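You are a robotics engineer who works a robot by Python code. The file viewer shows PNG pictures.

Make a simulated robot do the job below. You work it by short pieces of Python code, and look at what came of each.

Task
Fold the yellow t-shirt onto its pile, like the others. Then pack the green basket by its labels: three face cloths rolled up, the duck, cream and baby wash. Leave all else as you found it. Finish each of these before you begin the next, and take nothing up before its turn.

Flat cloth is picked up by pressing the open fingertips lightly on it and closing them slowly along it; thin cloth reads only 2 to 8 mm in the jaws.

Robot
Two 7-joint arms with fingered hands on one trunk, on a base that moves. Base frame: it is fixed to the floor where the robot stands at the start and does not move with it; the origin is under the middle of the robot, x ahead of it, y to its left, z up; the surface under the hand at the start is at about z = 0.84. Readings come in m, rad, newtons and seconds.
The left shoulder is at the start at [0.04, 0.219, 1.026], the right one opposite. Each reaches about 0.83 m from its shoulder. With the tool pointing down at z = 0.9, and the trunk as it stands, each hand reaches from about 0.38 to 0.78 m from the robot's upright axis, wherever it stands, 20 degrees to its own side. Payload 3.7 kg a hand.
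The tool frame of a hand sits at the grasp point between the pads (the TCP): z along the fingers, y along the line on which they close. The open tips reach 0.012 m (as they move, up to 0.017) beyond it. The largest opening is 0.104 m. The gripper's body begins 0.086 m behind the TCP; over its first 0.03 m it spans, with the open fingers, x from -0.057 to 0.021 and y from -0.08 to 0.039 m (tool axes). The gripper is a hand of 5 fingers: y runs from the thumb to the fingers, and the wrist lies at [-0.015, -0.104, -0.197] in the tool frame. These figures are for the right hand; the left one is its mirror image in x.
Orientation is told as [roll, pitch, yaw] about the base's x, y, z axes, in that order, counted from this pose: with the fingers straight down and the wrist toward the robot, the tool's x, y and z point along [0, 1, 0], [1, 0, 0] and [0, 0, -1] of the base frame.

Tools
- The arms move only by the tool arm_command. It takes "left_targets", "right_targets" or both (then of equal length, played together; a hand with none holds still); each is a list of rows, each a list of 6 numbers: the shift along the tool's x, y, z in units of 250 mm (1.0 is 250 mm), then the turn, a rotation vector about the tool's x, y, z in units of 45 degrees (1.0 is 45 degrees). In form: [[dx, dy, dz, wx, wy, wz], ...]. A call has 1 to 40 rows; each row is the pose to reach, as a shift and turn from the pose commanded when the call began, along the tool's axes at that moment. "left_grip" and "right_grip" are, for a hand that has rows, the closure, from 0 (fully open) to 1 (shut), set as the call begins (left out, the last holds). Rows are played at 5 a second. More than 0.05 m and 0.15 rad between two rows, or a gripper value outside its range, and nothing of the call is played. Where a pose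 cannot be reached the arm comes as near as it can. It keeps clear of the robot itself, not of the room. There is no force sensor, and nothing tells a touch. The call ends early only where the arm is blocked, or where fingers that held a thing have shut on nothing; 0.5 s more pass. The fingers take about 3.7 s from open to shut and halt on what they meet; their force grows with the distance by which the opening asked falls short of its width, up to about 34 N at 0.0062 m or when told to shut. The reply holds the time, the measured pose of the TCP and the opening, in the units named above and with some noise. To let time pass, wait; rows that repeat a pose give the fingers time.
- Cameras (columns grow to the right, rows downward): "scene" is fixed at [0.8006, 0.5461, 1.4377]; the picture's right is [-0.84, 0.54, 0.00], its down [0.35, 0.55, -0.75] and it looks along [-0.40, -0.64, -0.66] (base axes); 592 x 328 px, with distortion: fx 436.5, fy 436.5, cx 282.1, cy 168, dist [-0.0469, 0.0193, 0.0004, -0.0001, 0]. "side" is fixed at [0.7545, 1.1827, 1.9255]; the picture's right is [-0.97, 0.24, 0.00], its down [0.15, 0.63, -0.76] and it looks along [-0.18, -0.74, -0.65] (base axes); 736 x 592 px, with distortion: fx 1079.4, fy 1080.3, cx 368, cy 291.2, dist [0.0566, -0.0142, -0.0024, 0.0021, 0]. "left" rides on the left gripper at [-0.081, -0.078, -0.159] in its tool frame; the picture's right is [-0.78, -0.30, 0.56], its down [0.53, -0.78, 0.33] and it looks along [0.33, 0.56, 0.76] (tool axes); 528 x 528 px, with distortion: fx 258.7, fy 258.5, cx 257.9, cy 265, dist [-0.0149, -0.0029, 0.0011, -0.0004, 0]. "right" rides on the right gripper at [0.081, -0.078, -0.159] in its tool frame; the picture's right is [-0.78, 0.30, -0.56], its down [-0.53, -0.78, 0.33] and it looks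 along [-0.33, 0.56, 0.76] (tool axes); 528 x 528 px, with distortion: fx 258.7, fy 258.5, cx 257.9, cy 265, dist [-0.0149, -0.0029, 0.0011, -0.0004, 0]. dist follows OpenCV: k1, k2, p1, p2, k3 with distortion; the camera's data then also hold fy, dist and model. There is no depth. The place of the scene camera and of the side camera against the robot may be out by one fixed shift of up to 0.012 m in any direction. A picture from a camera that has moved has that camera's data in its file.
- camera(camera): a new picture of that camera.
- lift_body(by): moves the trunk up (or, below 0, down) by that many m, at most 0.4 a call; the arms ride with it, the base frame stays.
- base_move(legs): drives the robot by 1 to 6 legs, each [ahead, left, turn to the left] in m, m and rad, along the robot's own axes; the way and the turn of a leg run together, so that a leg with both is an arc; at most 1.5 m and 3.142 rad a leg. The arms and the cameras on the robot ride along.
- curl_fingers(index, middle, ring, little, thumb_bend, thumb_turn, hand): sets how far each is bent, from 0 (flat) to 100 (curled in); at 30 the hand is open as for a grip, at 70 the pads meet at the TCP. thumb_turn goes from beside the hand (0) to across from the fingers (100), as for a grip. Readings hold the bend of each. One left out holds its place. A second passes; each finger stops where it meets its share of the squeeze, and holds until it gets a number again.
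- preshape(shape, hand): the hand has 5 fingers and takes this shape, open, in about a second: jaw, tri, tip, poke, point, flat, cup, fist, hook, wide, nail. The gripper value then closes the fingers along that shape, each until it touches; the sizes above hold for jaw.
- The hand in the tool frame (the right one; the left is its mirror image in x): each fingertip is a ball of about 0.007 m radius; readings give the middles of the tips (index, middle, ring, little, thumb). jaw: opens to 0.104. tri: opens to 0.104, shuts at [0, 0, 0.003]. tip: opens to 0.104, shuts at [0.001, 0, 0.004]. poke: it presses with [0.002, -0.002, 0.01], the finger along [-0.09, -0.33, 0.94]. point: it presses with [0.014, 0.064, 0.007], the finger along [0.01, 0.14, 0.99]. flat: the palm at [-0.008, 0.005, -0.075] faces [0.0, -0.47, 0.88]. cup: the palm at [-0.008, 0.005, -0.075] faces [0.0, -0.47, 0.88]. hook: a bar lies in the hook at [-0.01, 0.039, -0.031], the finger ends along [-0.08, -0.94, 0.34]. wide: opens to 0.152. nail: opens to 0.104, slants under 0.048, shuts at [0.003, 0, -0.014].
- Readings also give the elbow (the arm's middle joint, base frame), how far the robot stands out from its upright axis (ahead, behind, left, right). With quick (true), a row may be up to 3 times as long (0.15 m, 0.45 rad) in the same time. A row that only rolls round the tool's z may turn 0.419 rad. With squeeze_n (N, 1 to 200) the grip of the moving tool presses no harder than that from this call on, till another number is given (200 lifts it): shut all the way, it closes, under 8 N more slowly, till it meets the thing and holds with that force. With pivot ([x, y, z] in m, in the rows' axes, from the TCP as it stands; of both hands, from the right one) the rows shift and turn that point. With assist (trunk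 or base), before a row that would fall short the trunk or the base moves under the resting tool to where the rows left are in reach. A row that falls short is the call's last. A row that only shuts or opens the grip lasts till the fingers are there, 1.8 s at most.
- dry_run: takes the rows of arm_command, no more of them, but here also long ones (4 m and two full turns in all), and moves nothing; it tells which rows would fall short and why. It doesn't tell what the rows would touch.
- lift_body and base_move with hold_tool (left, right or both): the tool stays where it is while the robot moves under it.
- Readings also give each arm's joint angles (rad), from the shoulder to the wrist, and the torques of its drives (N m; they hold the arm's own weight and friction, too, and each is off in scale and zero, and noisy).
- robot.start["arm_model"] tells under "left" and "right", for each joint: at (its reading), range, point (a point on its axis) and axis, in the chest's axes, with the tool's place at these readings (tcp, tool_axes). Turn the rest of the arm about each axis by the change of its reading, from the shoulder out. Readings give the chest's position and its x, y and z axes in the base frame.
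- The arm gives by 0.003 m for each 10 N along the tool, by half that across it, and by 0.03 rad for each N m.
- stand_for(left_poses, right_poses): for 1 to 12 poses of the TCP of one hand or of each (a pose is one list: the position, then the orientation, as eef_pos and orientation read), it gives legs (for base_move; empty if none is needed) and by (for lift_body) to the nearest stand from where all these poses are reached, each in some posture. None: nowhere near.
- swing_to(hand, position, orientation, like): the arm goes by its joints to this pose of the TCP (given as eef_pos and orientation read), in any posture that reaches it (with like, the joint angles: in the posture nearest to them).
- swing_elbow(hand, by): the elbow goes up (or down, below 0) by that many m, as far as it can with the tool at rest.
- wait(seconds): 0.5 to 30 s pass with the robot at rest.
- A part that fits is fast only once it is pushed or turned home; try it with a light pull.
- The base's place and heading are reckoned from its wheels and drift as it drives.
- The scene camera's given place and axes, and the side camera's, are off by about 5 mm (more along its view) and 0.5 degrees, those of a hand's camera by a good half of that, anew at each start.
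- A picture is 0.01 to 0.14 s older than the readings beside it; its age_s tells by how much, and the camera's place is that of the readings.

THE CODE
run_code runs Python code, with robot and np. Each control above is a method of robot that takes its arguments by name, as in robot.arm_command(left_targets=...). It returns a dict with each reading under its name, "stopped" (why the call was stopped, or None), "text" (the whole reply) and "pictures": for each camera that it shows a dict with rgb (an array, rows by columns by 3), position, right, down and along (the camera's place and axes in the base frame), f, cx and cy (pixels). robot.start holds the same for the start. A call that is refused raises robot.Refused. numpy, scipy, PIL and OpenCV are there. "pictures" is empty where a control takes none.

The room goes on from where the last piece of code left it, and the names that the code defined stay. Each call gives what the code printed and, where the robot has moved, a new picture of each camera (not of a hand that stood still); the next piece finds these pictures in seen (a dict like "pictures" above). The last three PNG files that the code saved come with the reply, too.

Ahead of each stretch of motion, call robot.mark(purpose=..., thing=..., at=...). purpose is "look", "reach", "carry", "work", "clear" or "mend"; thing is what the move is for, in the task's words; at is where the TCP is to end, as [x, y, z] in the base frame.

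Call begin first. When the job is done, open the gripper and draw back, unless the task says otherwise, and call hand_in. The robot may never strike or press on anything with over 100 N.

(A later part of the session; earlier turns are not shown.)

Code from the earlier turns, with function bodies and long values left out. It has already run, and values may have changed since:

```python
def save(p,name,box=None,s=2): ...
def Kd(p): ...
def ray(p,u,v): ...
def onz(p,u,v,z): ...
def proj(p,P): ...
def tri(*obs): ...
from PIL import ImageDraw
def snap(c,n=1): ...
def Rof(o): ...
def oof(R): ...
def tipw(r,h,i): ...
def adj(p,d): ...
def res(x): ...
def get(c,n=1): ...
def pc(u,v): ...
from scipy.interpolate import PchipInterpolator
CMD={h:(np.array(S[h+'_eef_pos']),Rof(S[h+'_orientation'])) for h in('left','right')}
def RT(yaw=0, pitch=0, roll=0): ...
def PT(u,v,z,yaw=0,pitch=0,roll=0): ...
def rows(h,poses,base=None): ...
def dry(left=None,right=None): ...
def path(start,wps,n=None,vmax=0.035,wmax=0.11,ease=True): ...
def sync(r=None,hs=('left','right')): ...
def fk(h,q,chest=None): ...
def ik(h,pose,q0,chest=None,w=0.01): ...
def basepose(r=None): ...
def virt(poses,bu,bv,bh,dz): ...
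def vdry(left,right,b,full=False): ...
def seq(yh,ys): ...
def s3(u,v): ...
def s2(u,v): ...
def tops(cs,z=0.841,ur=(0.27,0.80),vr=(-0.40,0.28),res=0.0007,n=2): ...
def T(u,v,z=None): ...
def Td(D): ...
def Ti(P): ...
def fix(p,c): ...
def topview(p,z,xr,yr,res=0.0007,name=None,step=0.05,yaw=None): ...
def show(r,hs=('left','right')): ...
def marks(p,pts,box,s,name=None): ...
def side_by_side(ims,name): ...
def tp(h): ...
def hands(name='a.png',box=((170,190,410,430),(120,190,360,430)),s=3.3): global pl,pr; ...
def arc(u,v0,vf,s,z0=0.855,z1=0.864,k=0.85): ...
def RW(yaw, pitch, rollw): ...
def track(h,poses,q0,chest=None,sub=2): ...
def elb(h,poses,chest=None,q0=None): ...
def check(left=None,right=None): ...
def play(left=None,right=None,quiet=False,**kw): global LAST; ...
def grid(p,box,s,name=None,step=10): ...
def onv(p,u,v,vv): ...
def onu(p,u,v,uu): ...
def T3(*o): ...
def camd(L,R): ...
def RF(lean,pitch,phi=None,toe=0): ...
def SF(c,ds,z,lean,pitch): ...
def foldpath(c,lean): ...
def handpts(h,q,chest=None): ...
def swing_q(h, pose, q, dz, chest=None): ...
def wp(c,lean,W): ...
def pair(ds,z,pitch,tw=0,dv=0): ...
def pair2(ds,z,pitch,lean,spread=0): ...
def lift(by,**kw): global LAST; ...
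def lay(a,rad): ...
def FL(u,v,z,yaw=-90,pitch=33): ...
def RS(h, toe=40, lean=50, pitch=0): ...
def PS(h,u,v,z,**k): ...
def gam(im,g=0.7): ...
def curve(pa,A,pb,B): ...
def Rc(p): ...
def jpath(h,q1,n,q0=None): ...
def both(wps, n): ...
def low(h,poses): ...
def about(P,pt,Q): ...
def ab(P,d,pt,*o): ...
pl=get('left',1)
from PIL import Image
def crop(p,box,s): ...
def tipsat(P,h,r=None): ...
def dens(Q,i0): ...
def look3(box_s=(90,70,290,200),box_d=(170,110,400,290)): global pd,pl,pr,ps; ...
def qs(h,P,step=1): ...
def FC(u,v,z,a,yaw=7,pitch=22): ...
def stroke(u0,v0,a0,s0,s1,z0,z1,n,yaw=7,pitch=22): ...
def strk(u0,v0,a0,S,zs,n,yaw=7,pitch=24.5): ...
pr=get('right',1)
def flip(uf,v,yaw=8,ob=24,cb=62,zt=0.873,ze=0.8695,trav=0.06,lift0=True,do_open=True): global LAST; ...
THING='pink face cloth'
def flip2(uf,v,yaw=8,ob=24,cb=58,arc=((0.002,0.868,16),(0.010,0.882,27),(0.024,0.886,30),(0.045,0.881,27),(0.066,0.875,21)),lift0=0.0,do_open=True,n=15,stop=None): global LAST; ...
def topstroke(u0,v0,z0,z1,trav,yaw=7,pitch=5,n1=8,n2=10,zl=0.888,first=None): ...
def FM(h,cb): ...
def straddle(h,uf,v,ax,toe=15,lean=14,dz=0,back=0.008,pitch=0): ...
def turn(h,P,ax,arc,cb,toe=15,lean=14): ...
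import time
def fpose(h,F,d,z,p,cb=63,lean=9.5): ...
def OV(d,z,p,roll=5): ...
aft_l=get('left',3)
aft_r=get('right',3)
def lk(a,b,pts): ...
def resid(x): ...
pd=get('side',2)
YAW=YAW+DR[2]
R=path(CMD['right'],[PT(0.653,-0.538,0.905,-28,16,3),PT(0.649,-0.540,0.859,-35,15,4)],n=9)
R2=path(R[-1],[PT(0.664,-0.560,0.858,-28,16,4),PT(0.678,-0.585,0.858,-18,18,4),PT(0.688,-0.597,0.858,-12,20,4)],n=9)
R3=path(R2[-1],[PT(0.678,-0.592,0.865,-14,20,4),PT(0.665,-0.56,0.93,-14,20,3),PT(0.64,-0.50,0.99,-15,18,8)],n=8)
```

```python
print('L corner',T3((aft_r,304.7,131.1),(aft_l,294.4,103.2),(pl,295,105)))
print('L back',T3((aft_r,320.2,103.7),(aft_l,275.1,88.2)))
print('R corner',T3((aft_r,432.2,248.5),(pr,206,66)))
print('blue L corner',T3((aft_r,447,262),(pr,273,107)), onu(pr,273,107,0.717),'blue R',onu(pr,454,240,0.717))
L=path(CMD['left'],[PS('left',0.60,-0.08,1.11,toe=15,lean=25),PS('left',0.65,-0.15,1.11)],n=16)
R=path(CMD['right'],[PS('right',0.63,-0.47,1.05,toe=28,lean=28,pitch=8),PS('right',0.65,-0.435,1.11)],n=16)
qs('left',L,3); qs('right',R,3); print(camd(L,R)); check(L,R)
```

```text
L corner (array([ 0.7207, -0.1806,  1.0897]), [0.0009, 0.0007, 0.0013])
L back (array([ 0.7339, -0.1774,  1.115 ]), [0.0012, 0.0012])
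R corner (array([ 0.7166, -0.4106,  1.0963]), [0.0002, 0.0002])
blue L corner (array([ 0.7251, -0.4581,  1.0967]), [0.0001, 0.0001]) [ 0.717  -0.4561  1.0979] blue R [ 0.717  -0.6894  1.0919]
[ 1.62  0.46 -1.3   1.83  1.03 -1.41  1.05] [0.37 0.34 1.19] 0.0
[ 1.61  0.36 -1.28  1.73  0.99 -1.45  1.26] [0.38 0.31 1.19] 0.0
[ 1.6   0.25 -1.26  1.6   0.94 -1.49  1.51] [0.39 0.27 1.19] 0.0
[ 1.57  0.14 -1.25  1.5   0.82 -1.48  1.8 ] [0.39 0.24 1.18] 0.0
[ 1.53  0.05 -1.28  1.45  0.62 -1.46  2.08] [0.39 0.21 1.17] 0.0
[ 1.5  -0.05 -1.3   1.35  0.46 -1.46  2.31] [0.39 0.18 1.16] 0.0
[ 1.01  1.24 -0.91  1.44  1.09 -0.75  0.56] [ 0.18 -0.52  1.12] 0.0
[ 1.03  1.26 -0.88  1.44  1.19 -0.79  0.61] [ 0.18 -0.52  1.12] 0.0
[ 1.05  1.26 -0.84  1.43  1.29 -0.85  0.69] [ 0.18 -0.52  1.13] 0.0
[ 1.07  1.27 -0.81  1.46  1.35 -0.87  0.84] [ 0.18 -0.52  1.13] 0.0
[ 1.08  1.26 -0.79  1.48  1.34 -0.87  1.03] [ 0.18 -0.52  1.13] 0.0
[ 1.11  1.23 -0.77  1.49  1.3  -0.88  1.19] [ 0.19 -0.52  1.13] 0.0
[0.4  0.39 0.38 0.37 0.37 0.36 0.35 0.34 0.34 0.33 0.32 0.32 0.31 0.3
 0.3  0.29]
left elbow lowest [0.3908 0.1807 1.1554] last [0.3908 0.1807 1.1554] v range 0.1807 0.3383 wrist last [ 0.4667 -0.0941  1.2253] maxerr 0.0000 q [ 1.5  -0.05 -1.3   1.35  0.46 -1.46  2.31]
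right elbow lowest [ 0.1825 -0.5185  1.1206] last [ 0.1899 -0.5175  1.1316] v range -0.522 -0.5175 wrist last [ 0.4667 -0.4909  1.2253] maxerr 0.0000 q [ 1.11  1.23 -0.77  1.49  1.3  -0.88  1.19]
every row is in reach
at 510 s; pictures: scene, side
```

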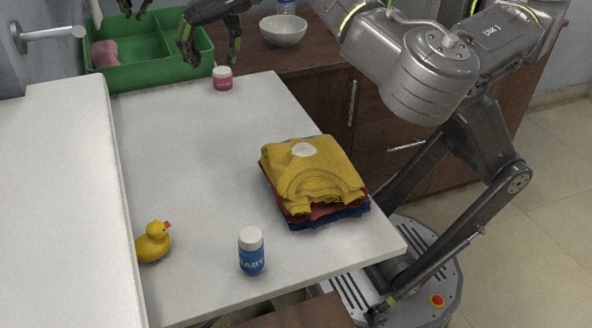

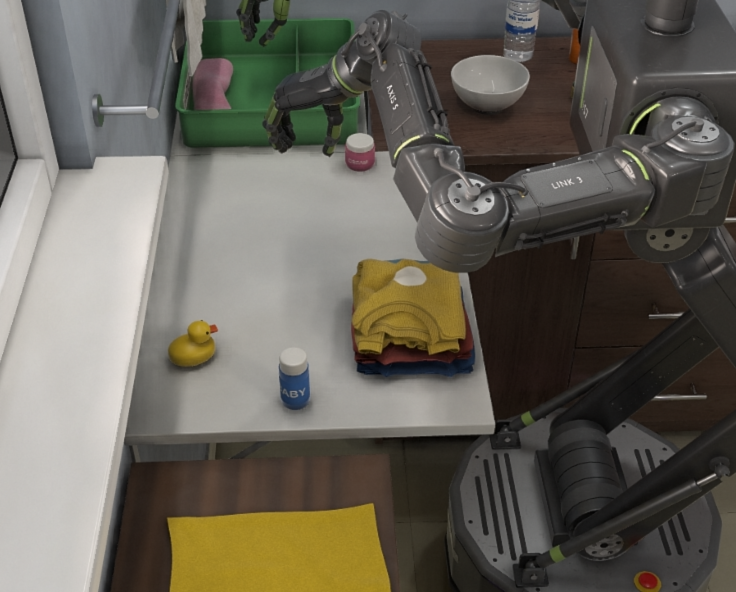

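```python
class C2:
    def __init__(s,X,Lb=0.016,mut=0.35,muc=0.6,t=0.0055,yld=None):
        s.X=np.array(X,float); s.V=np.zeros_like(s.X); s.n=len(X); s.ds=np.linalg.norm(s.X[1]-s.X[0]); s.kb=9.81*Lb**3/s.ds**2
        s.mut,s.muc,s.t=mut,muc,t; s.a0=np.zeros(s.n-2); s.yld=yld
    def copy(s):
        import copy; return copy.deepcopy(s)
    def run(s,Tt,pin=None,balls=None,dt=2.5e-4):
        X,V,n=s.X,s.V,s.n; N=int(Tt/dt); I,J=np.meshgrid(np.arange(n),np.arange(n-1),indexing='ij'); far=(J<I-3)|(J>I+2)
        for k in range(N):
            tau=(k+1)/N
            if k%40==0:
                M=(X[:-1]+X[1:])/2; D=np.linalg.norm(X[:,None]-M[None],axis=2); pi,pj=np.nonzero(far&(D<s.t+s.ds*0.5+0.003))
            E=X[1:]-X[:-1]; l=np.hypot(E[:,0],E[:,1]); e=E/l[:,None]
            F=np.zeros_like(X); F[:,1]-=9.81
            f=(4e6*(l-s.ds)+300*((V[1:]-V[:-1])*e).sum(1))[:,None]*e; F[:-1]+=f; F[1:]-=f
            a=np.arctan2(e[:-1,0]*e[1:,1]-e[:-1,1]*e[1:,0],(e[:-1]*e[1:]).sum(1))
            if s.yld: s.a0=np.clip(s.a0,a-s.yld*s.ds,a+s.yld*s.ds)
            m=s.kb*(a-s.a0); nn=np.c_[-e[:,1],e[:,0]]/l[:,None]; g=np.zeros(n-1); g[1:]+=m; g[:-1]-=m; f=g[:,None]*nn; F[1:]-=f; F[:-1]+=f
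            V+=dt*(F-12*V)
            if len(pi):
                w=np.clip(((X[pi]-X[pj])*E[pj]).sum(1)/l[pj]**2,0,1); d=X[pi]-X[pj]-w[:,None]*E[pj]; dd=np.hypot(d[:,0],d[:,1]); c=dd<s.t
                if c.any():
                    i,j,w,nr=pi[c],pj[c],w[c][:,None],d[c]/dd[c][:,None]; vr=V[i]-V[j]*(1-w)-V[j+1]*w; vn=(vr*nr).sum(1)
                    Jn=np.maximum(3e5*(s.t-dd[c])-200*vn,0)*dt; tg=np.c_[-nr[:,1],nr[:,0]]; Jt=np.clip(-0.15*(vr*tg).sum(1),-s.muc*Jn,s.muc*Jn)
                    P=Jn[:,None]*nr+Jt[:,None]*tg; np.add.at(V,i,P); np.add.at(V,j,-P*(1-w)); np.add.at(V,j+1,-P*w)
            if balls:
                for (c0,r0),(c1,_) in zip(balls(tau-1/N),balls(tau)):
                    d=X-c1; dd=np.hypot(d[:,0],d[:,1]); c=dd<r0+s.t/2
                    if c.any():
                        nr=d[c]/dd[c][:,None]; vr=V[c]-(c1-c0)/dt; Jn=np.maximum(1e6*(r0+s.t/2-dd[c])-300*(vr*nr).sum(1),0)*dt
                        tg=np.c_[-nr[:,1],nr[:,0]]; V[c]+=Jn[:,None]*nr+np.clip(-(vr*tg).sum(1),-1.0*Jn,1.0*Jn)[:,None]*tg
            c=X[:,1]+dt*V[:,1]<s.t/2
            if c.any():
                Jn=(s.t/2-X[c,1])/dt-V[c,1]; V[c,1]+=Jn; V[c,0]+=np.clip(-V[c,0],-s.mut*Jn,s.mut*Jn)
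            if pin:
                idx,P=pin(tau); V[idx]=(P-X[idx])/dt
            X+=dt*V
        return s
    def turning(s):
        e=np.diff(s.X,axis=0); return np.degrees(np.unwrap(np.arctan2(e[:,1],e[:,0])))[[0,-1]]@[-1,1]
def draw2(states,name='a.png',ur=(0.46,0.72),zr=(-0.005,0.075),sc=1900,cols=3):
    w,h=int((ur[1]-ur[0])*sc),int((zr[1]-zr[0])*sc); im=Image.new('RGB',(w*cols,h*((len(states)+cols-1)//cols)),'white'); d=ImageDraw.Draw(im)
    for k,(X,lab,*bl) in enumerate(states):
        ox,oy=(k%cols)*w,(k//cols)*h; f=lambda p:(ox+(ur[1]-p[0])*sc,oy+(zr[1]-p[1])*sc)
        d.line([f((ur[0],0)),f((ur[1],0))],fill='gray')
        for u in np.arange(0.4,0.76,0.05):
            if ur[0]<u<ur[1]: d.line([f((u,0)),f((u,-0.004))],fill='black')
        d.line([f(p) for p in X if p[1]<zr[1]],fill=(200,90,130),width=int(0.004*sc),joint='curve'); d.text((ox+4,oy+2),lab,fill='black')
        for c,r_ in (bl[0] if bl else []): x,y=f(c); d.ellipse([x-r_*sc,y-r_*sc,x+r_*sc,y+r_*sc],outline='green')
    im.save(name)
NN=46; DS=0.275/(NN-1)
def pinpath(ip,W):
    W=np.array(W,float); d=np.r_[0,np.cumsum(np.hypot(*np.diff(W[:,:2],axis=0).T)+np.abs(np.diff(W[:,2]))*0.0004)]; f=PchipInterpolator(d/d[-1],W); tab=f(np.linspace(0,1,2001)); idx=np.array([ip-1,ip,ip+1])
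    def pin(tau):
        x=tau*2000; i=min(int(x),1999); u,z,p=tab[i]+(tab[i+1]-tab[i])*(x-i); a=np.radians(p); e=np.array([np.sin(a),-np.cos(a)])
        return idx,np.array([u,z-0.838])+np.outer([-1,0,1],e)*DS
    return pin
def hang(ip,u,z,**k):
    # node 0: tail end, last node: held edge
    ang=np.zeros(NN-1); sarc=(ip-1-np.arange(NN-1))*DS; ang=np.where(sarc<=0,-np.pi/2,np.maximum(-np.pi/2-sarc/0.018,-1.5*np.pi))
    X=np.r_[[[0,0]],np.cumsum(np.c_[np.cos(ang),np.sin(ang)]*DS,axis=0)]; X+=np.array([u,z-0.838])-X[ip]
    c=C2(X,**k); return c.run(0.6,pinpath(ip,[(u,z,0),(u,z+1e-5,0)]))
t0=time.time(); ip=NN-1-3
c=hang(ip,0.46,1.14); print('hangs',1.14-0.838-c.X[0,1],'behind',c.X[0,0]-0.46,time.time()-t0)
st=[]
c.run(2.0,pinpath(ip,[(0.46,1.14,0),(0.485,1.042,0),(0.55,0.982,0),(0.62,0.922,0),(0.665,0.882,0)])); st.append((c.X.copy(),'laid %.0f'%c.turning()))
c.run(0.8,pinpath(ip,[(0.665,0.882,0),(0.673,0.869,3),(0.667,0.858,7),(0.652,0.854,9)])); st.append((c.X.copy(),'tuck %.0f'%c.turning()))
c.run(0.6); st.append((c.X.copy(),'free %.0f'%c.turning())); draw2(st); print(time.time()-t0)
```

```text
hangs 0.24397241957613439 behind 0.008822748885159826 0.18233156204223633
1.7306532859802246
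at 510 s; pictures: a.png
```

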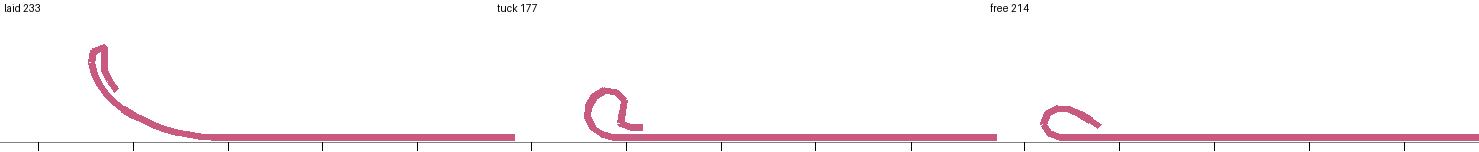

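```python
st=[]
for Lb,muc in ((0.018,0.45),(0.022,0.7)):
  for nf,W in ((5,[(0.640,0.882,0),(0.643,0.876,15),(0.638,0.866,20),(0.632,0.857,12)]),(6,[(0.632,0.888,0),(0.636,0.880,15),(0.630,0.869,20),(0.622,0.858,12)]),(6,[(0.632,0.888,0),(0.636,0.880,15),(0.630,0.869,20),(0.624,0.858,12),(0.640,0.857,12)])):
    ip=NN-1-nf; c=hang(ip,0.46,1.10,Lb=Lb,muc=muc)
    c.run(2.0,pinpath(ip,[(0.46,1.10,0),(0.485,1.03,0),(0.54,0.97,0),(0.595,0.918,0),W[0]])); st.append((c.X.copy(),'flap %.3f laid %.0f tail %.3f'%(nf*DS,c.turning(),c.X[0,0])))
    c.run(1.0,pinpath(ip,W)); st.append((c.X.copy(),'tuck %.0f'%c.turning()))
    c.run(0.8); st.append((c.X.copy(),'free %.0f'%c.turning()))
draw2(st)
```

```text
at 510 s; pictures: a.png
```

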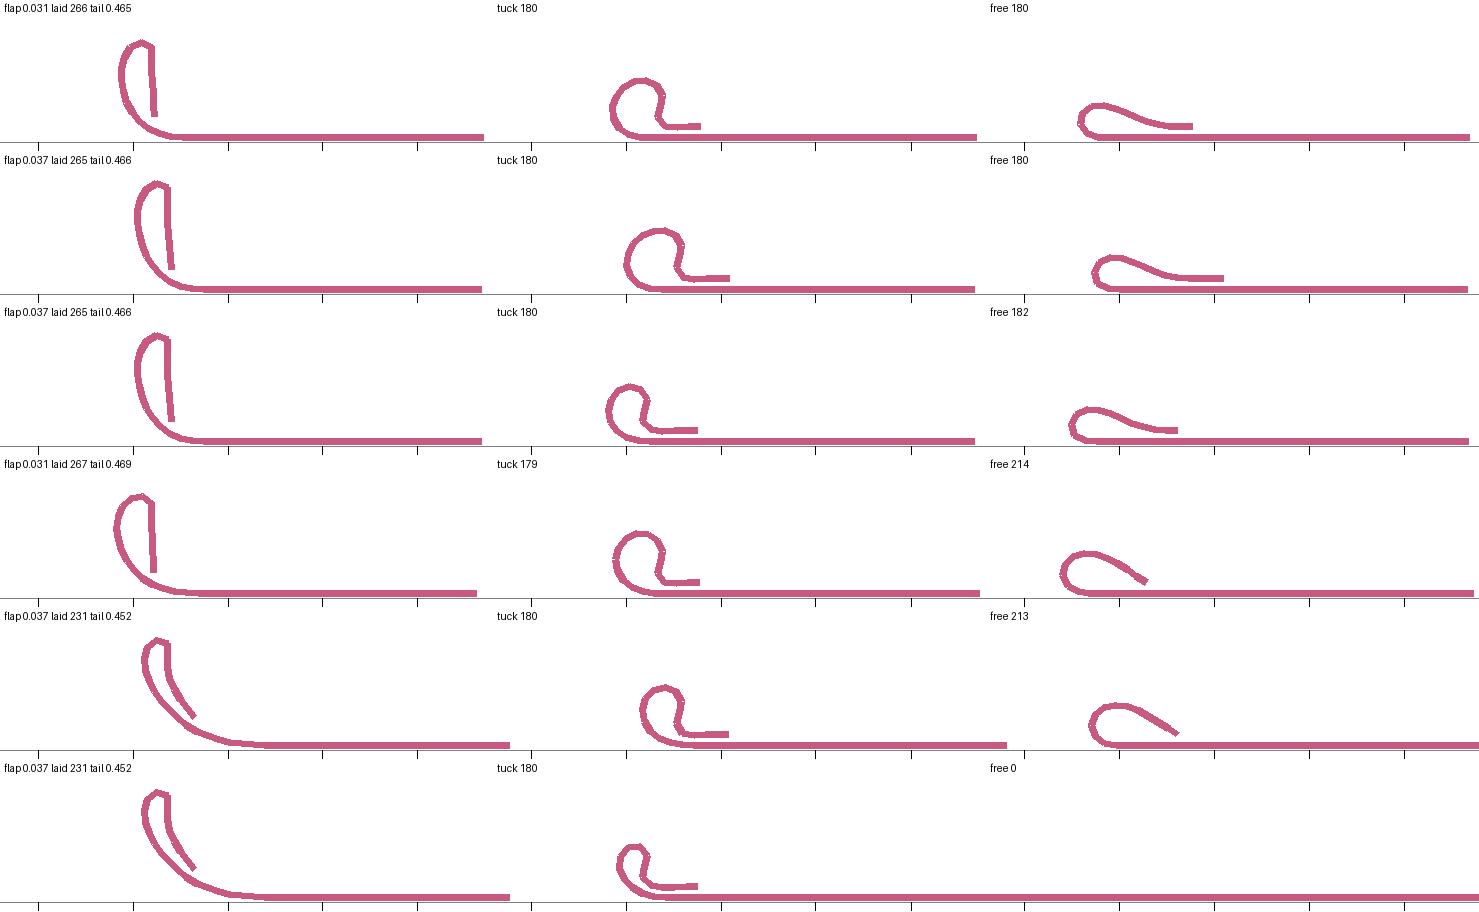

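```python
st=[]
for Lb,muc in ((0.018,0.45),(0.021,0.7)):
  for nf,W,W2 in ((5,[(0.635,0.886,0),(0.625,0.884,22),(0.615,0.872,22),(0.603,0.857,12)],[(0.603,0.857,12),(0.625,0.856,12)]),
               (6,[(0.630,0.892,0),(0.620,0.889,22),(0.610,0.876,22),(0.596,0.858,12)],[(0.596,0.858,12),(0.622,0.856,12)]),
               (4,[(0.645,0.880,0),(0.635,0.877,22),(0.626,0.867,22),(0.616,0.856,12)],[(0.616,0.856,12),(0.634,0.855,12)])):
    ip=NN-1-nf; c=hang(ip,0.46,1.10,Lb=Lb,muc=muc)
    c.run(2.0,pinpath(ip,[(0.46,1.10,0),(0.485,1.03,0),(0.54,0.97,0),(0.595,0.92,0),W[0]]))
    c.run(1.2,pinpath(ip,W)); st.append((c.X.copy(),'flap %.3f tuck %.0f tail %.3f'%(nf*DS,c.turning(),c.X[0,0])))
    a=c.copy().run(0.8); st.append((a.X.copy(),'free %.0f'%a.turning()))
    c.run(0.8,pinpath(ip,W2)); st.append((c.X.copy(),'pushed %.0f'%c.turning()))
    c.run(0.8); st.append((c.X.copy(),'free %.0f'%c.turning()))
draw2(st,ur=(0.54,0.70),zr=(-0.005,0.055),sc=2400,cols=4)
```

```text
at 510 s; pictures: a.png
```

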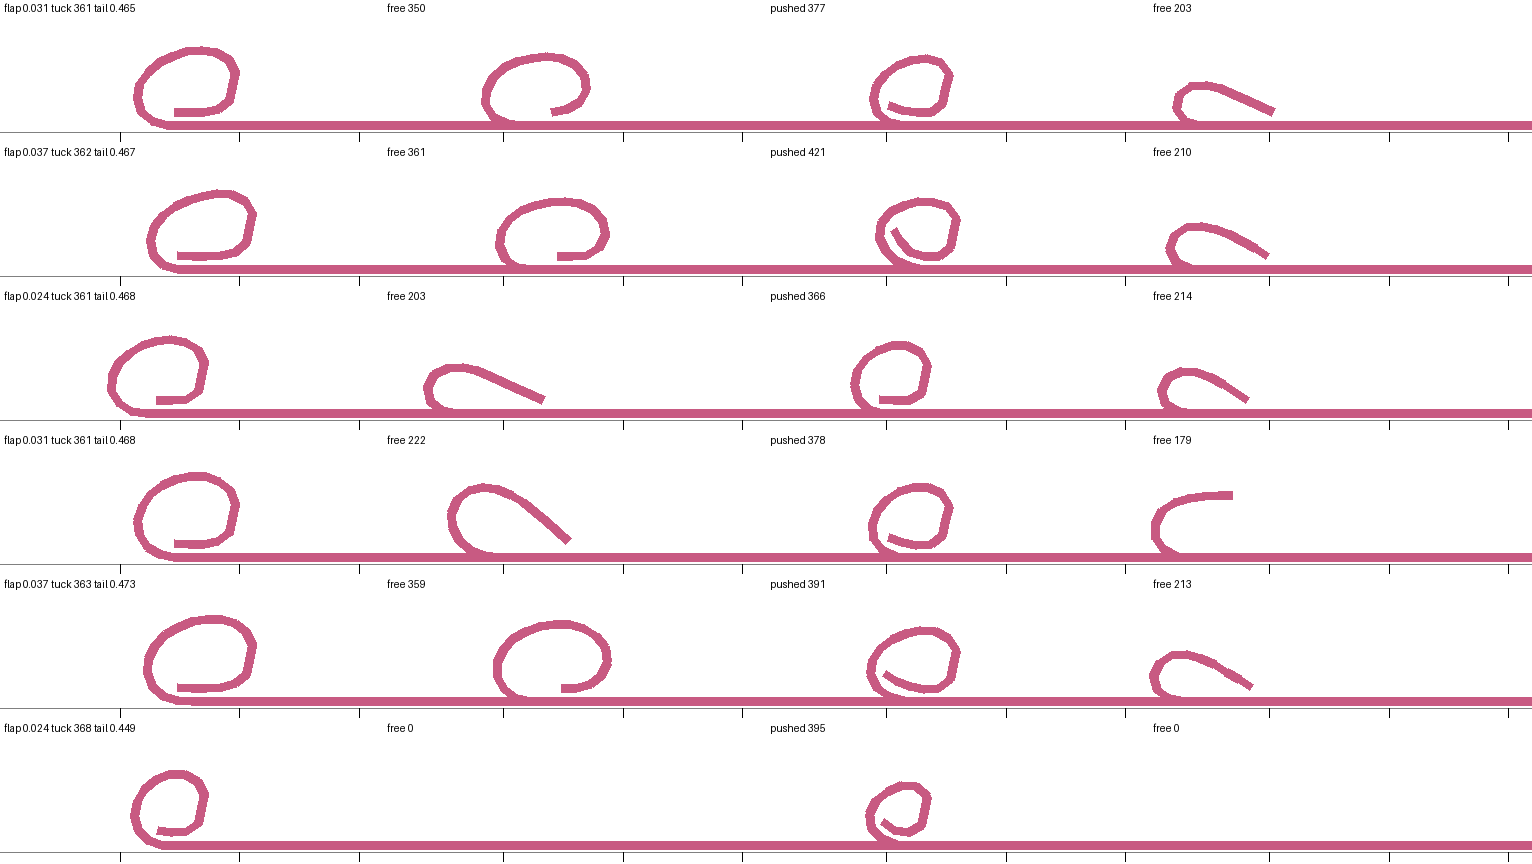

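```python
ps=get('scene',2); pd=get('side',2); pl=get('left',1); pr=get('right',1)
Image.fromarray(ps['rgb'].astype(np.uint8)).resize((1480,820),Image.LANCZOS).save('a.png')
Image.fromarray(pd['rgb'].astype(np.uint8)).resize((1472,1184),Image.LANCZOS).save('b.png')
Image.fromarray(np.hstack([pl['rgb'],pr['rgb']]).astype(np.uint8)).resize((1584,792),Image.LANCZOS).save('h.png')
```

```text
at 510 s; pictures: a.png, b.png, h.png
```

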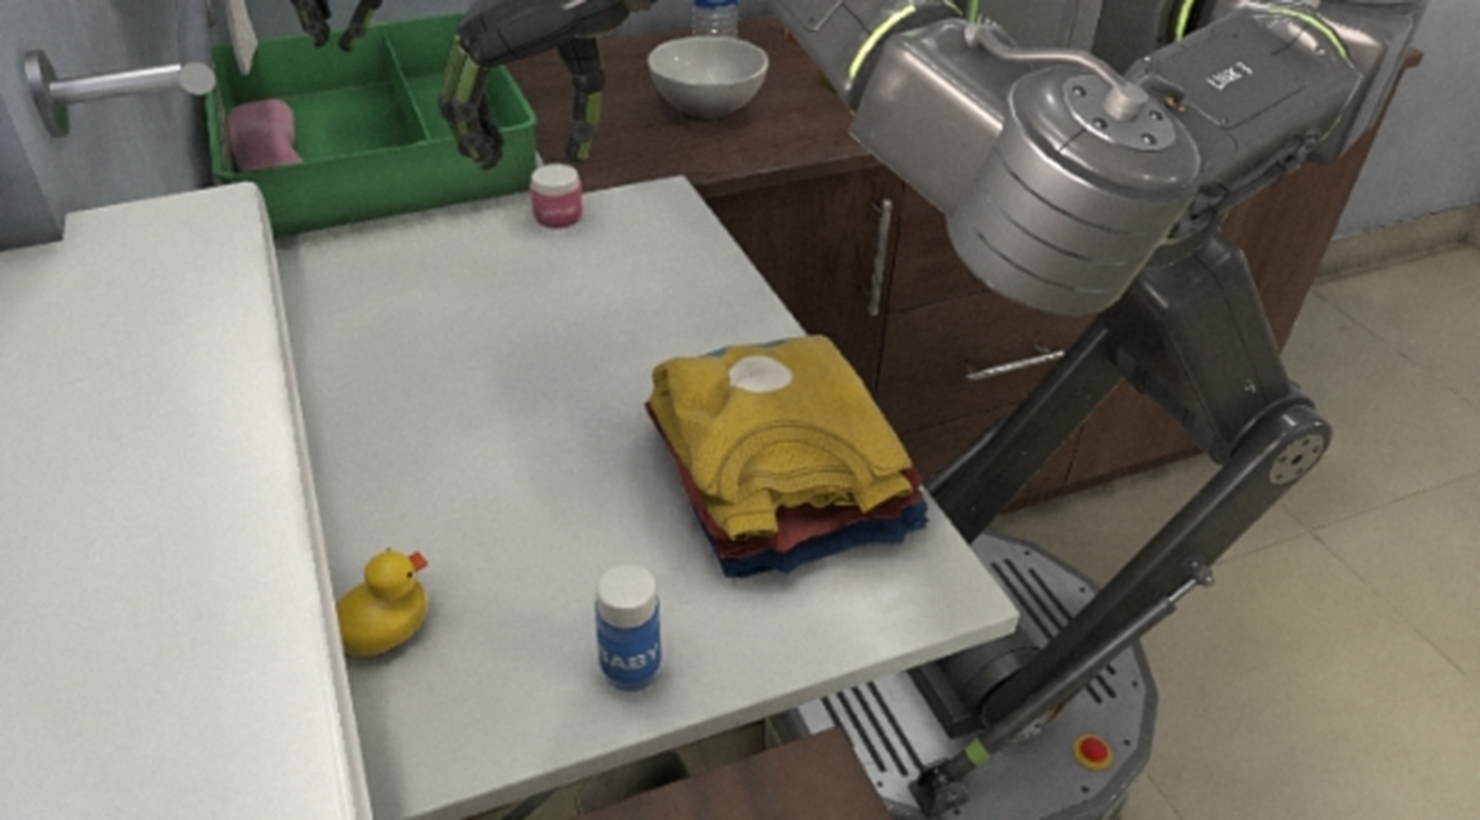

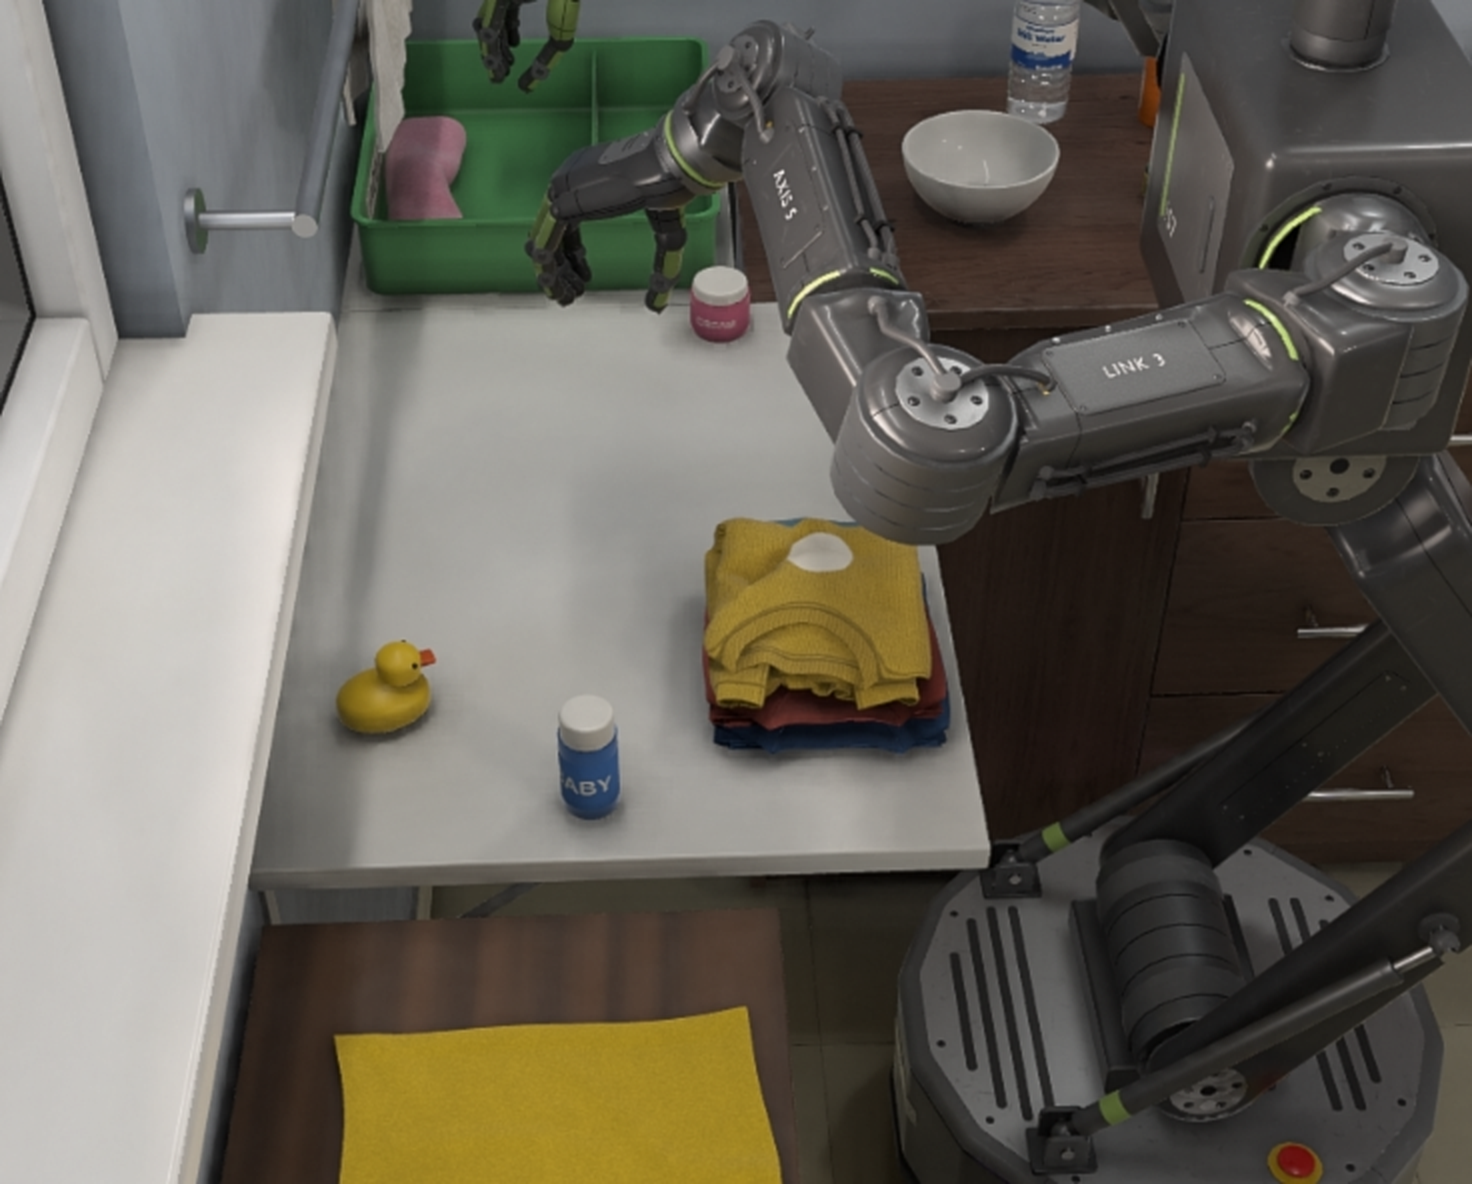

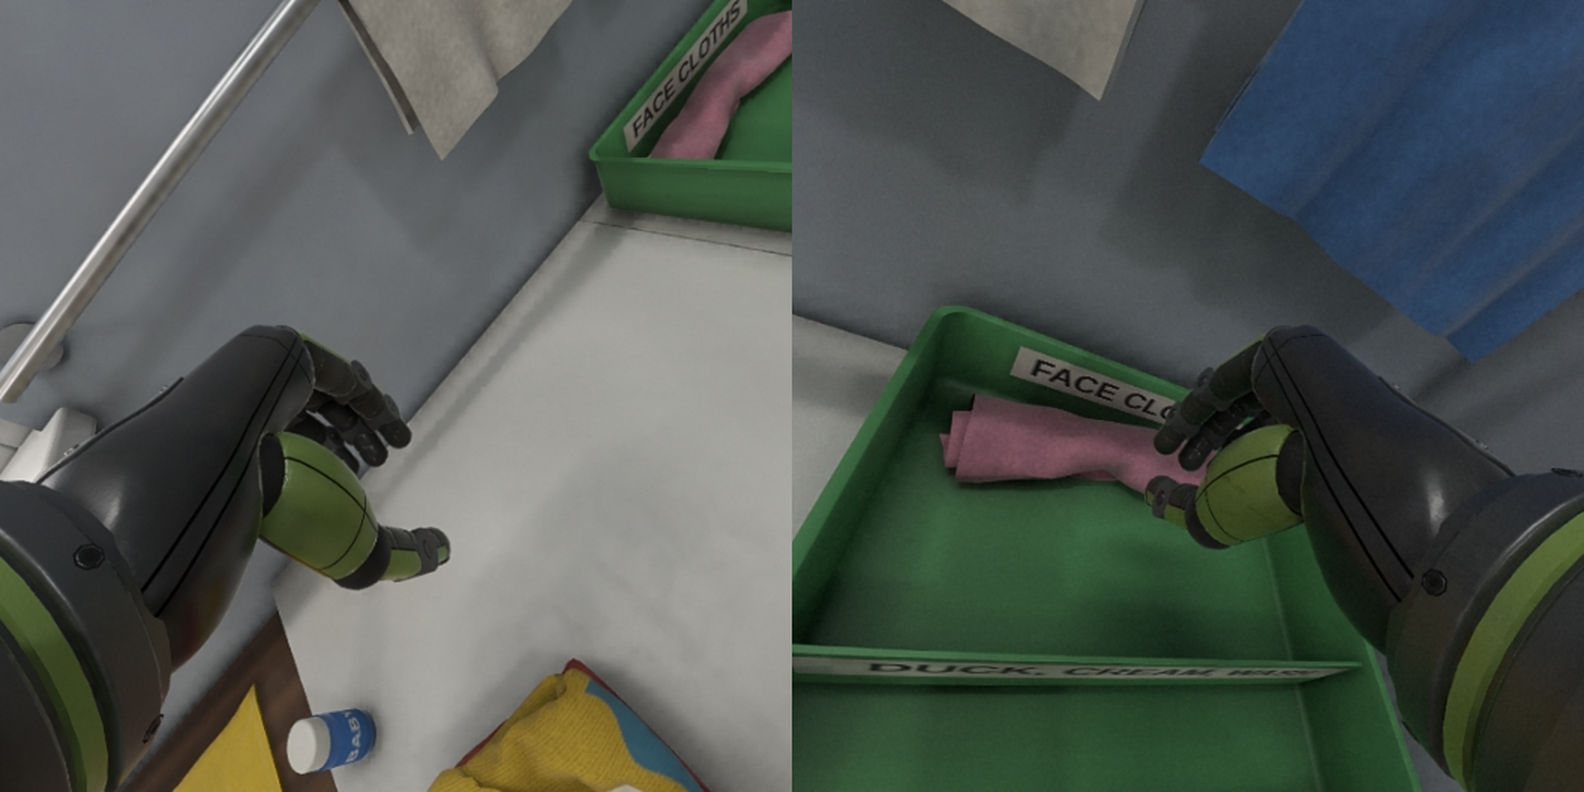

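```python
THING='white face cloth'
print(len(L),len(R),Ti(L[0][0]),Ti(L[-1][0]),Ti(R[0][0]),Ti(R[-1][0]))
robot.mark(purpose='reach',thing=THING,at=list(map(float,T(0.715,-0.198,1.106))))
LAST=robot.preshape(shape='tip',hand='left')
LAST=robot.preshape(shape='tip',hand='right')
r=play(L,R,left_grip=0.78,right_grip=0.78,squeeze_n=200)
look3((60,0,260,130),(120,0,350,180))
```

```text
16 16 [0.5538 0.0016 1.0932] [ 0.65 -0.15  1.11] [ 0.6385 -0.4976  0.995 ] [ 0.65  -0.435  1.11 ]
left T [ 0.6504 -0.1492  1.1097] err [ 0.0004  0.0008 -0.0003] ang [ 0.3  0.2 -0.1] w 0.0222 elbow [0.39   0.1865 1.1621] 
   q [1.518, -0.044, -1.321, 1.356, 0.489, -1.452, 2.321] tau [10.22, 0.39, 7.48, 1.31, -1.16, 0.35, -0.35] 
   idx [0.0, 0.018, 0.0035] [ 0.666  -0.1397  1.1074] th [0.0003, -0.0191, 0.0032] [ 0.6372 -0.1631  1.1074] [61.0, 93.0, 95.0, 96.0, 62.0, 100.0]
right T [ 0.6502 -0.4342  1.1102] err [0.0002 0.0008 0.0002] ang [-0.1  0.1 -0.1] w 0.0211 elbow [ 0.1864 -0.5153  1.1361] 
   q [1.126, 1.243, -0.799, 1.499, 1.304, -0.873, 1.203] tau [10.02, 5.55, 6.2, 0.72, -0.07, 1.14, 0.03] 
   idx [0.0001, 0.0181, 0.0043] [ 0.6662 -0.4433  1.1075] th [0.0003, -0.0204, 0.0025] [ 0.636  -0.4195  1.1088] [61.0, 93.0, 95.0, 96.0, 62.0, 100.0]
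at 516 s; pictures: scene, right, left, side, h.png, s.png
```

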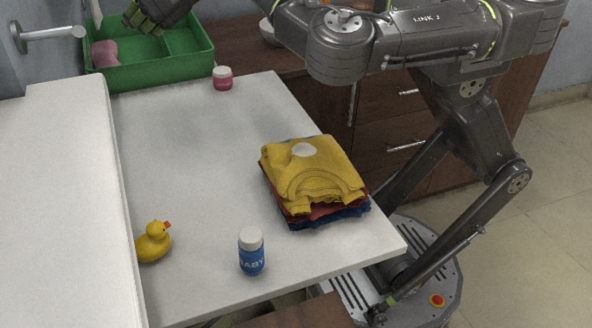

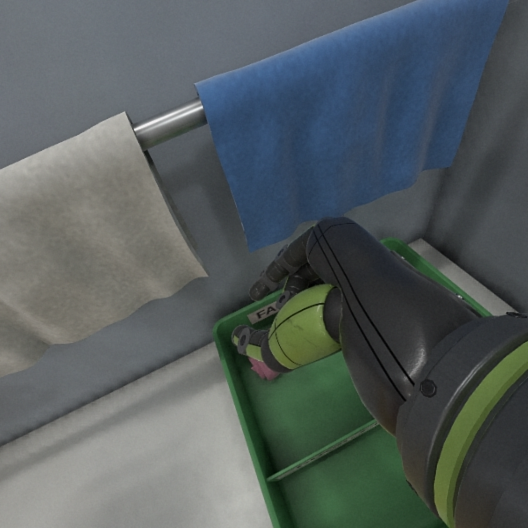

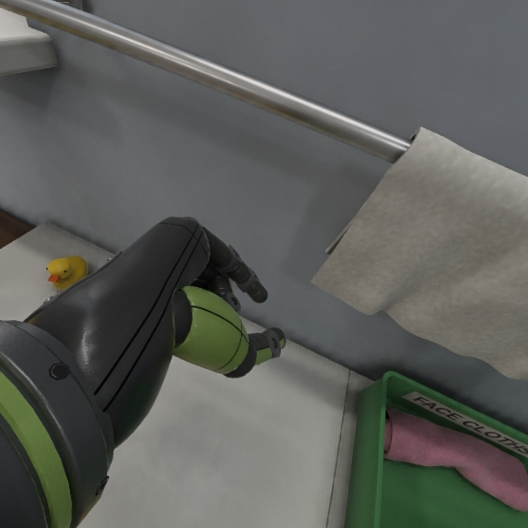

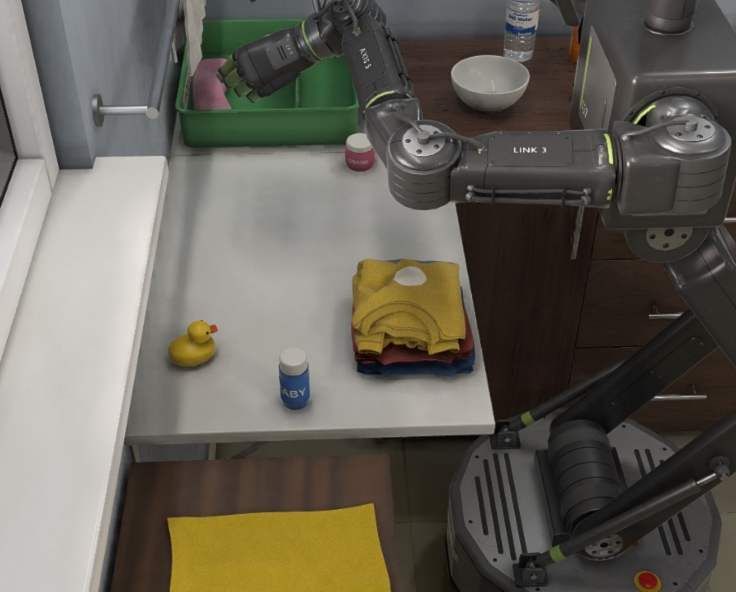

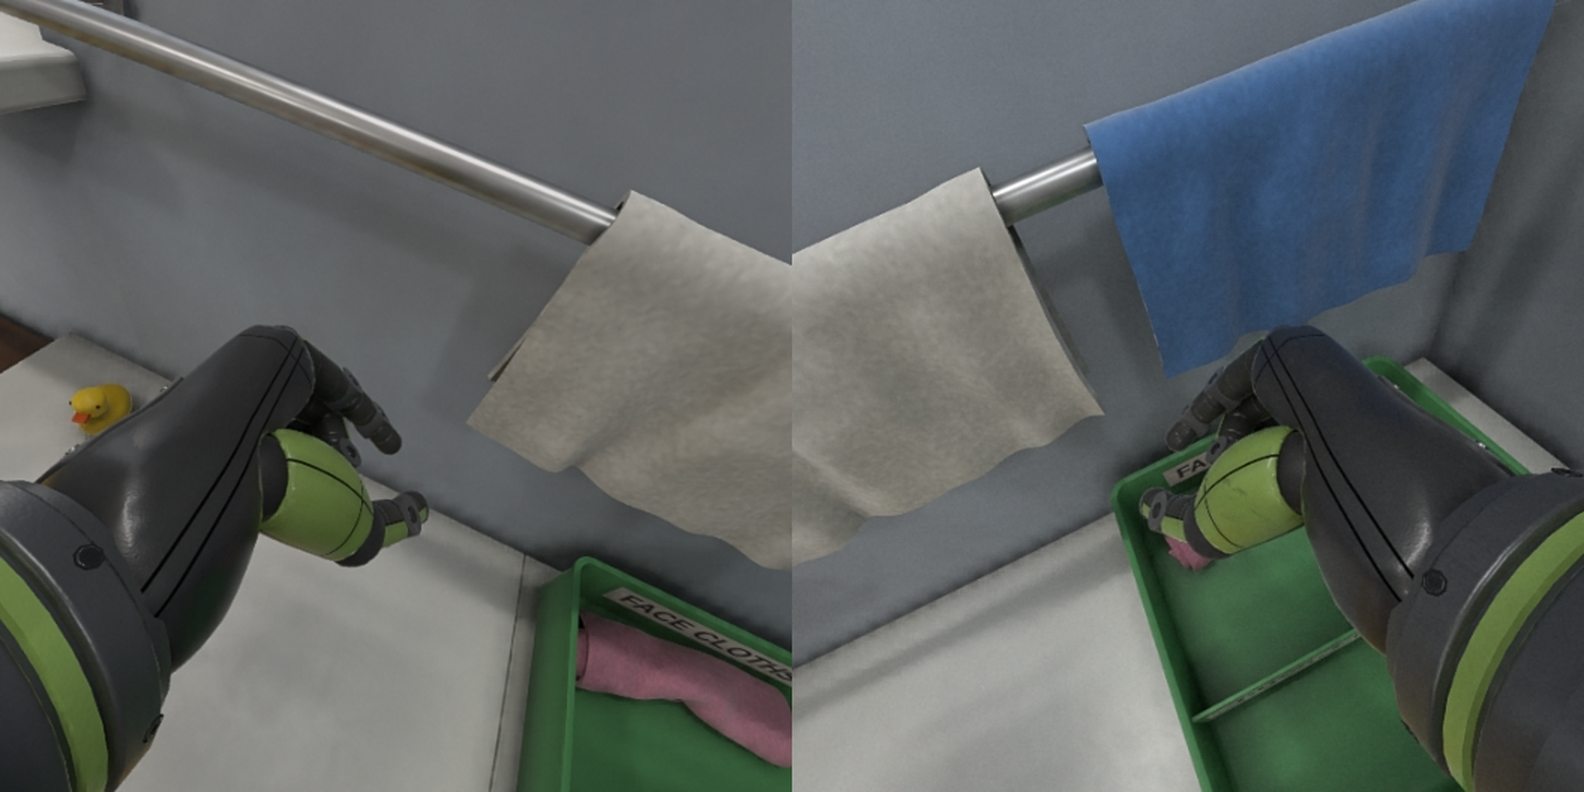

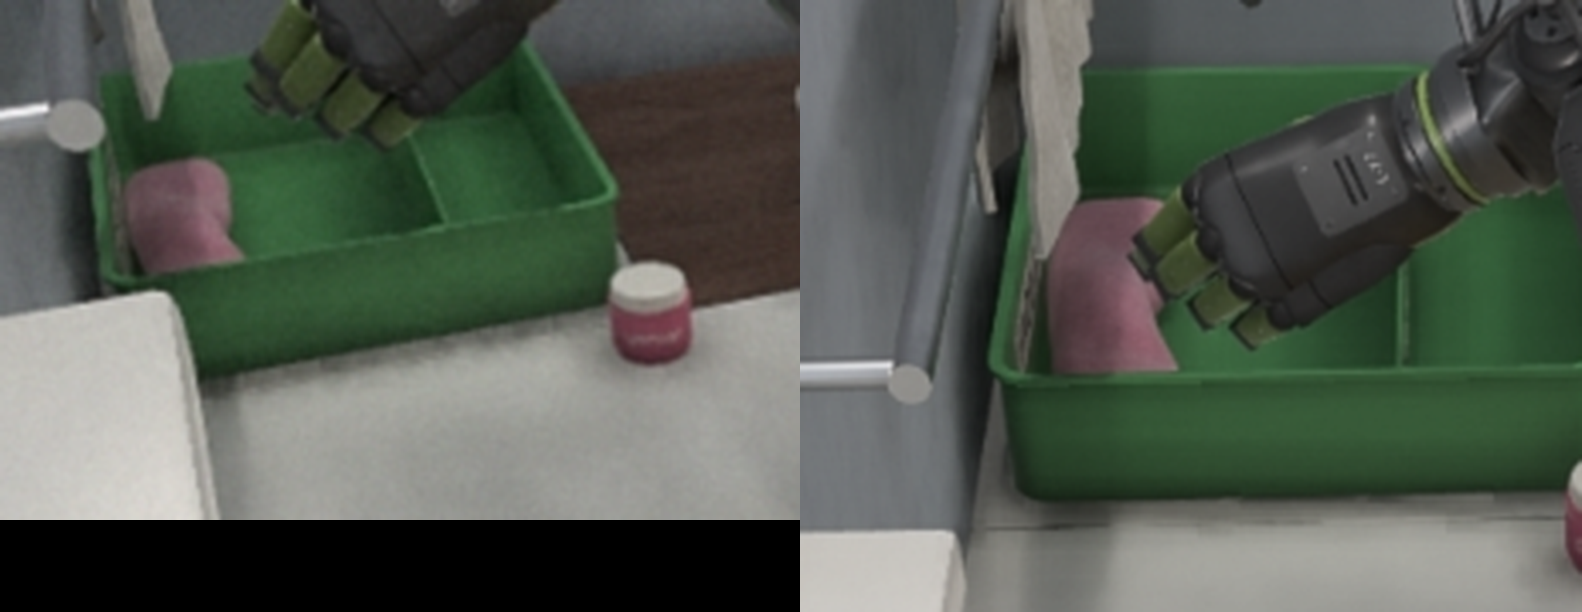

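```python
print(proj(pl,T(0.7207,-0.1806,1.090)),proj(pr,T(0.7166,-0.4106,1.096)),proj(pr,T(0.725,-0.458,1.097)),proj(pr,T(0.717,-0.689,1.092)))
a=grid(pl,(270,120,450,330),4.5); b=grid(pr,(110,100,290,310),4.5); side_by_side([a,b],'a.png')
```

```text
[[313.43728708 281.58865967]] [[210.47968181 273.7202962 ]] [[251.91929431 246.54707806]] [[451.73107382 162.37629241]]
at 516 s; pictures: a.png
```

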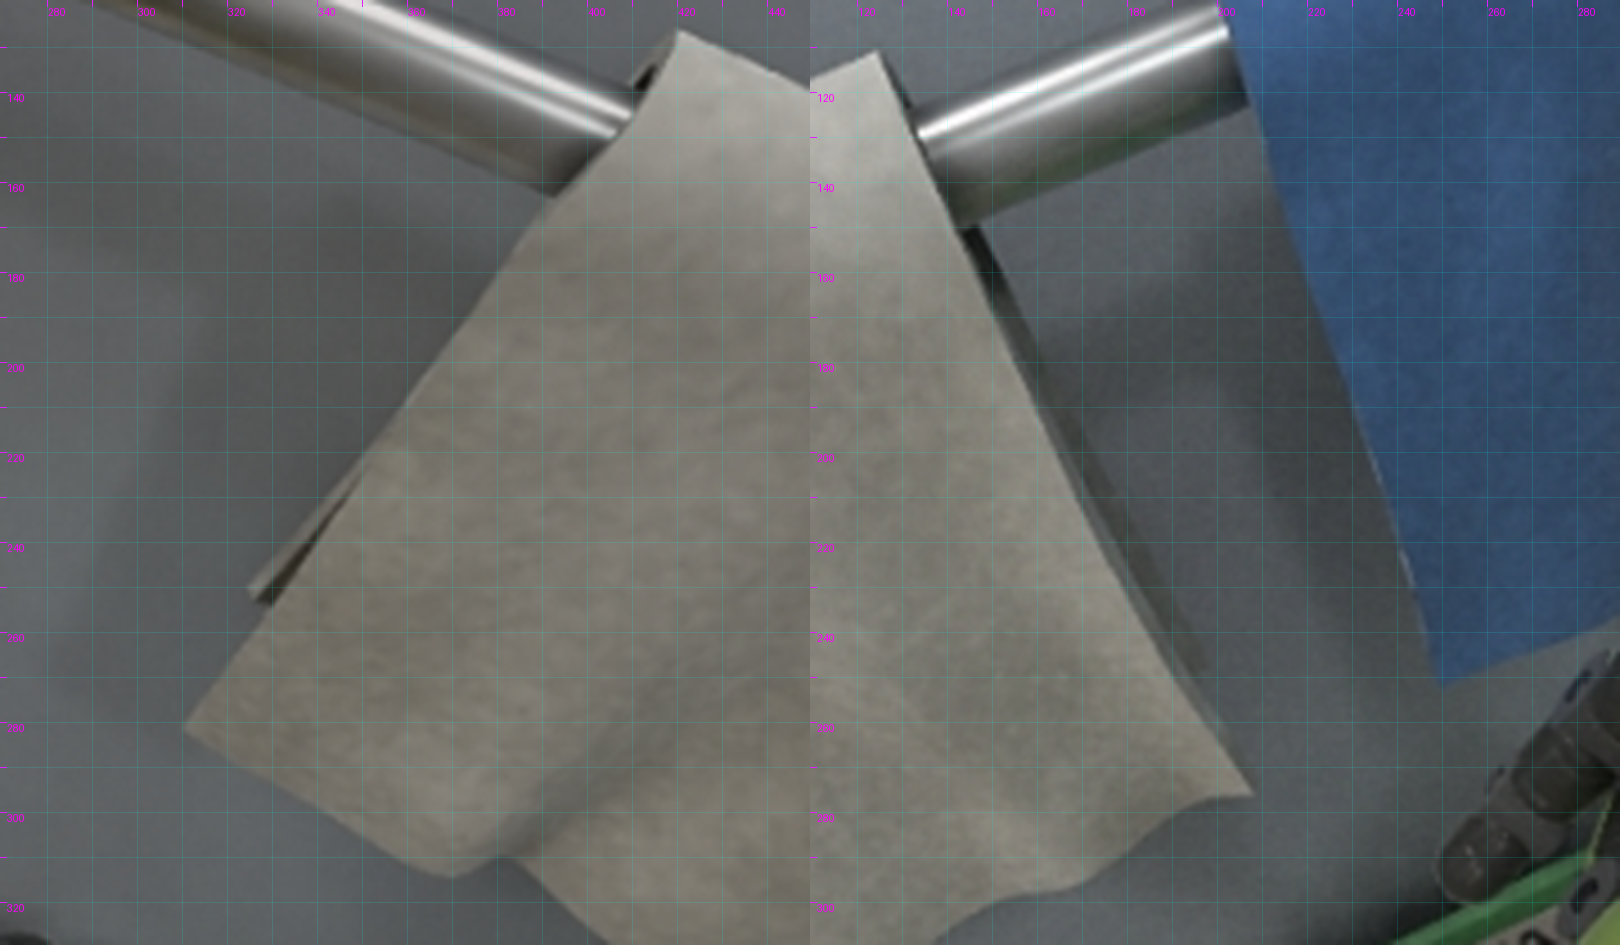

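```python
L=path(CMD['left'],[PS('left',0.697,-0.166,1.104),PS('left',0.718,-0.175,1.103),PS('left',0.719,-0.201,1.104)],n=8)
R=path(CMD['right'],[PS('right',0.694,-0.423,1.108),PS('right',0.714,-0.414,1.106),PS('right',0.715,-0.388,1.107)],n=8)
if check(L,R):
    r=play(L,R)
    pl=get('left',1); pr=get('right',1); pd=get('side',2)
    side_by_side([crop(pl,(170,170,390,420),3.6),crop(pr,(140,170,360,420),3.6)],'a.png')
```

```text
left elbow lowest [0.3908 0.1768 1.1615] last [0.3692 0.0928 1.1767] v range 0.0928 0.1768 wrist last [ 0.5357 -0.1451  1.2193] maxerr 0.0000 q [ 1.56 -0.33 -1.31  0.71  0.51 -1.13  2.17]
right elbow lowest [ 0.258  -0.4805  1.1231] last [ 0.258  -0.4805  1.1231] v range -0.5144 -0.4805 wrist last [ 0.5317 -0.4439  1.2223] maxerr 0.0000 q [ 1.24  0.99 -0.85  1.31  1.15 -0.91  1.23]
every row is in reach
left T [ 0.72   -0.1993  1.1032] err [ 0.001   0.0017 -0.0008] ang [ 0.1  0.2 -0. ] w 0.0222 elbow [0.3694 0.1019 1.195 ] 
   q [1.639, -0.316, -1.485, 0.726, 0.67, -1.1, 2.239] tau [10.77, 1.63, 4.51, 0.66, -1.13, 0.32, -0.26] 
   idx [0.0, 0.018, 0.0035] [ 0.7355 -0.1898  1.1009] th [0.0003, -0.0191, 0.0032] [ 0.7068 -0.2133  1.1009] [61.0, 93.0, 95.0, 96.0, 62.0, 100.0]
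right T [ 0.7154 -0.3869  1.1069] err [ 0.0004  0.0011 -0.0001] ang [-0.1  0.1 -0.1] w 0.0211 elbow [ 0.2553 -0.4772  1.1251] 
   q [1.237, 0.995, -0.846, 1.325, 1.145, -0.916, 1.237] tau [12.97, 4.63, 5.62, 1.86, -0.22, 1.24, 0.05] 
   idx [0.0001, 0.0181, 0.0043] [ 0.7314 -0.396   1.1042] th [0.0003, -0.0204, 0.0025] [ 0.7011 -0.3721  1.1055] [61.0, 93.0, 95.0, 96.0, 62.0, 100.0]
at 519 s; pictures: scene, right, left, side, a.png
```

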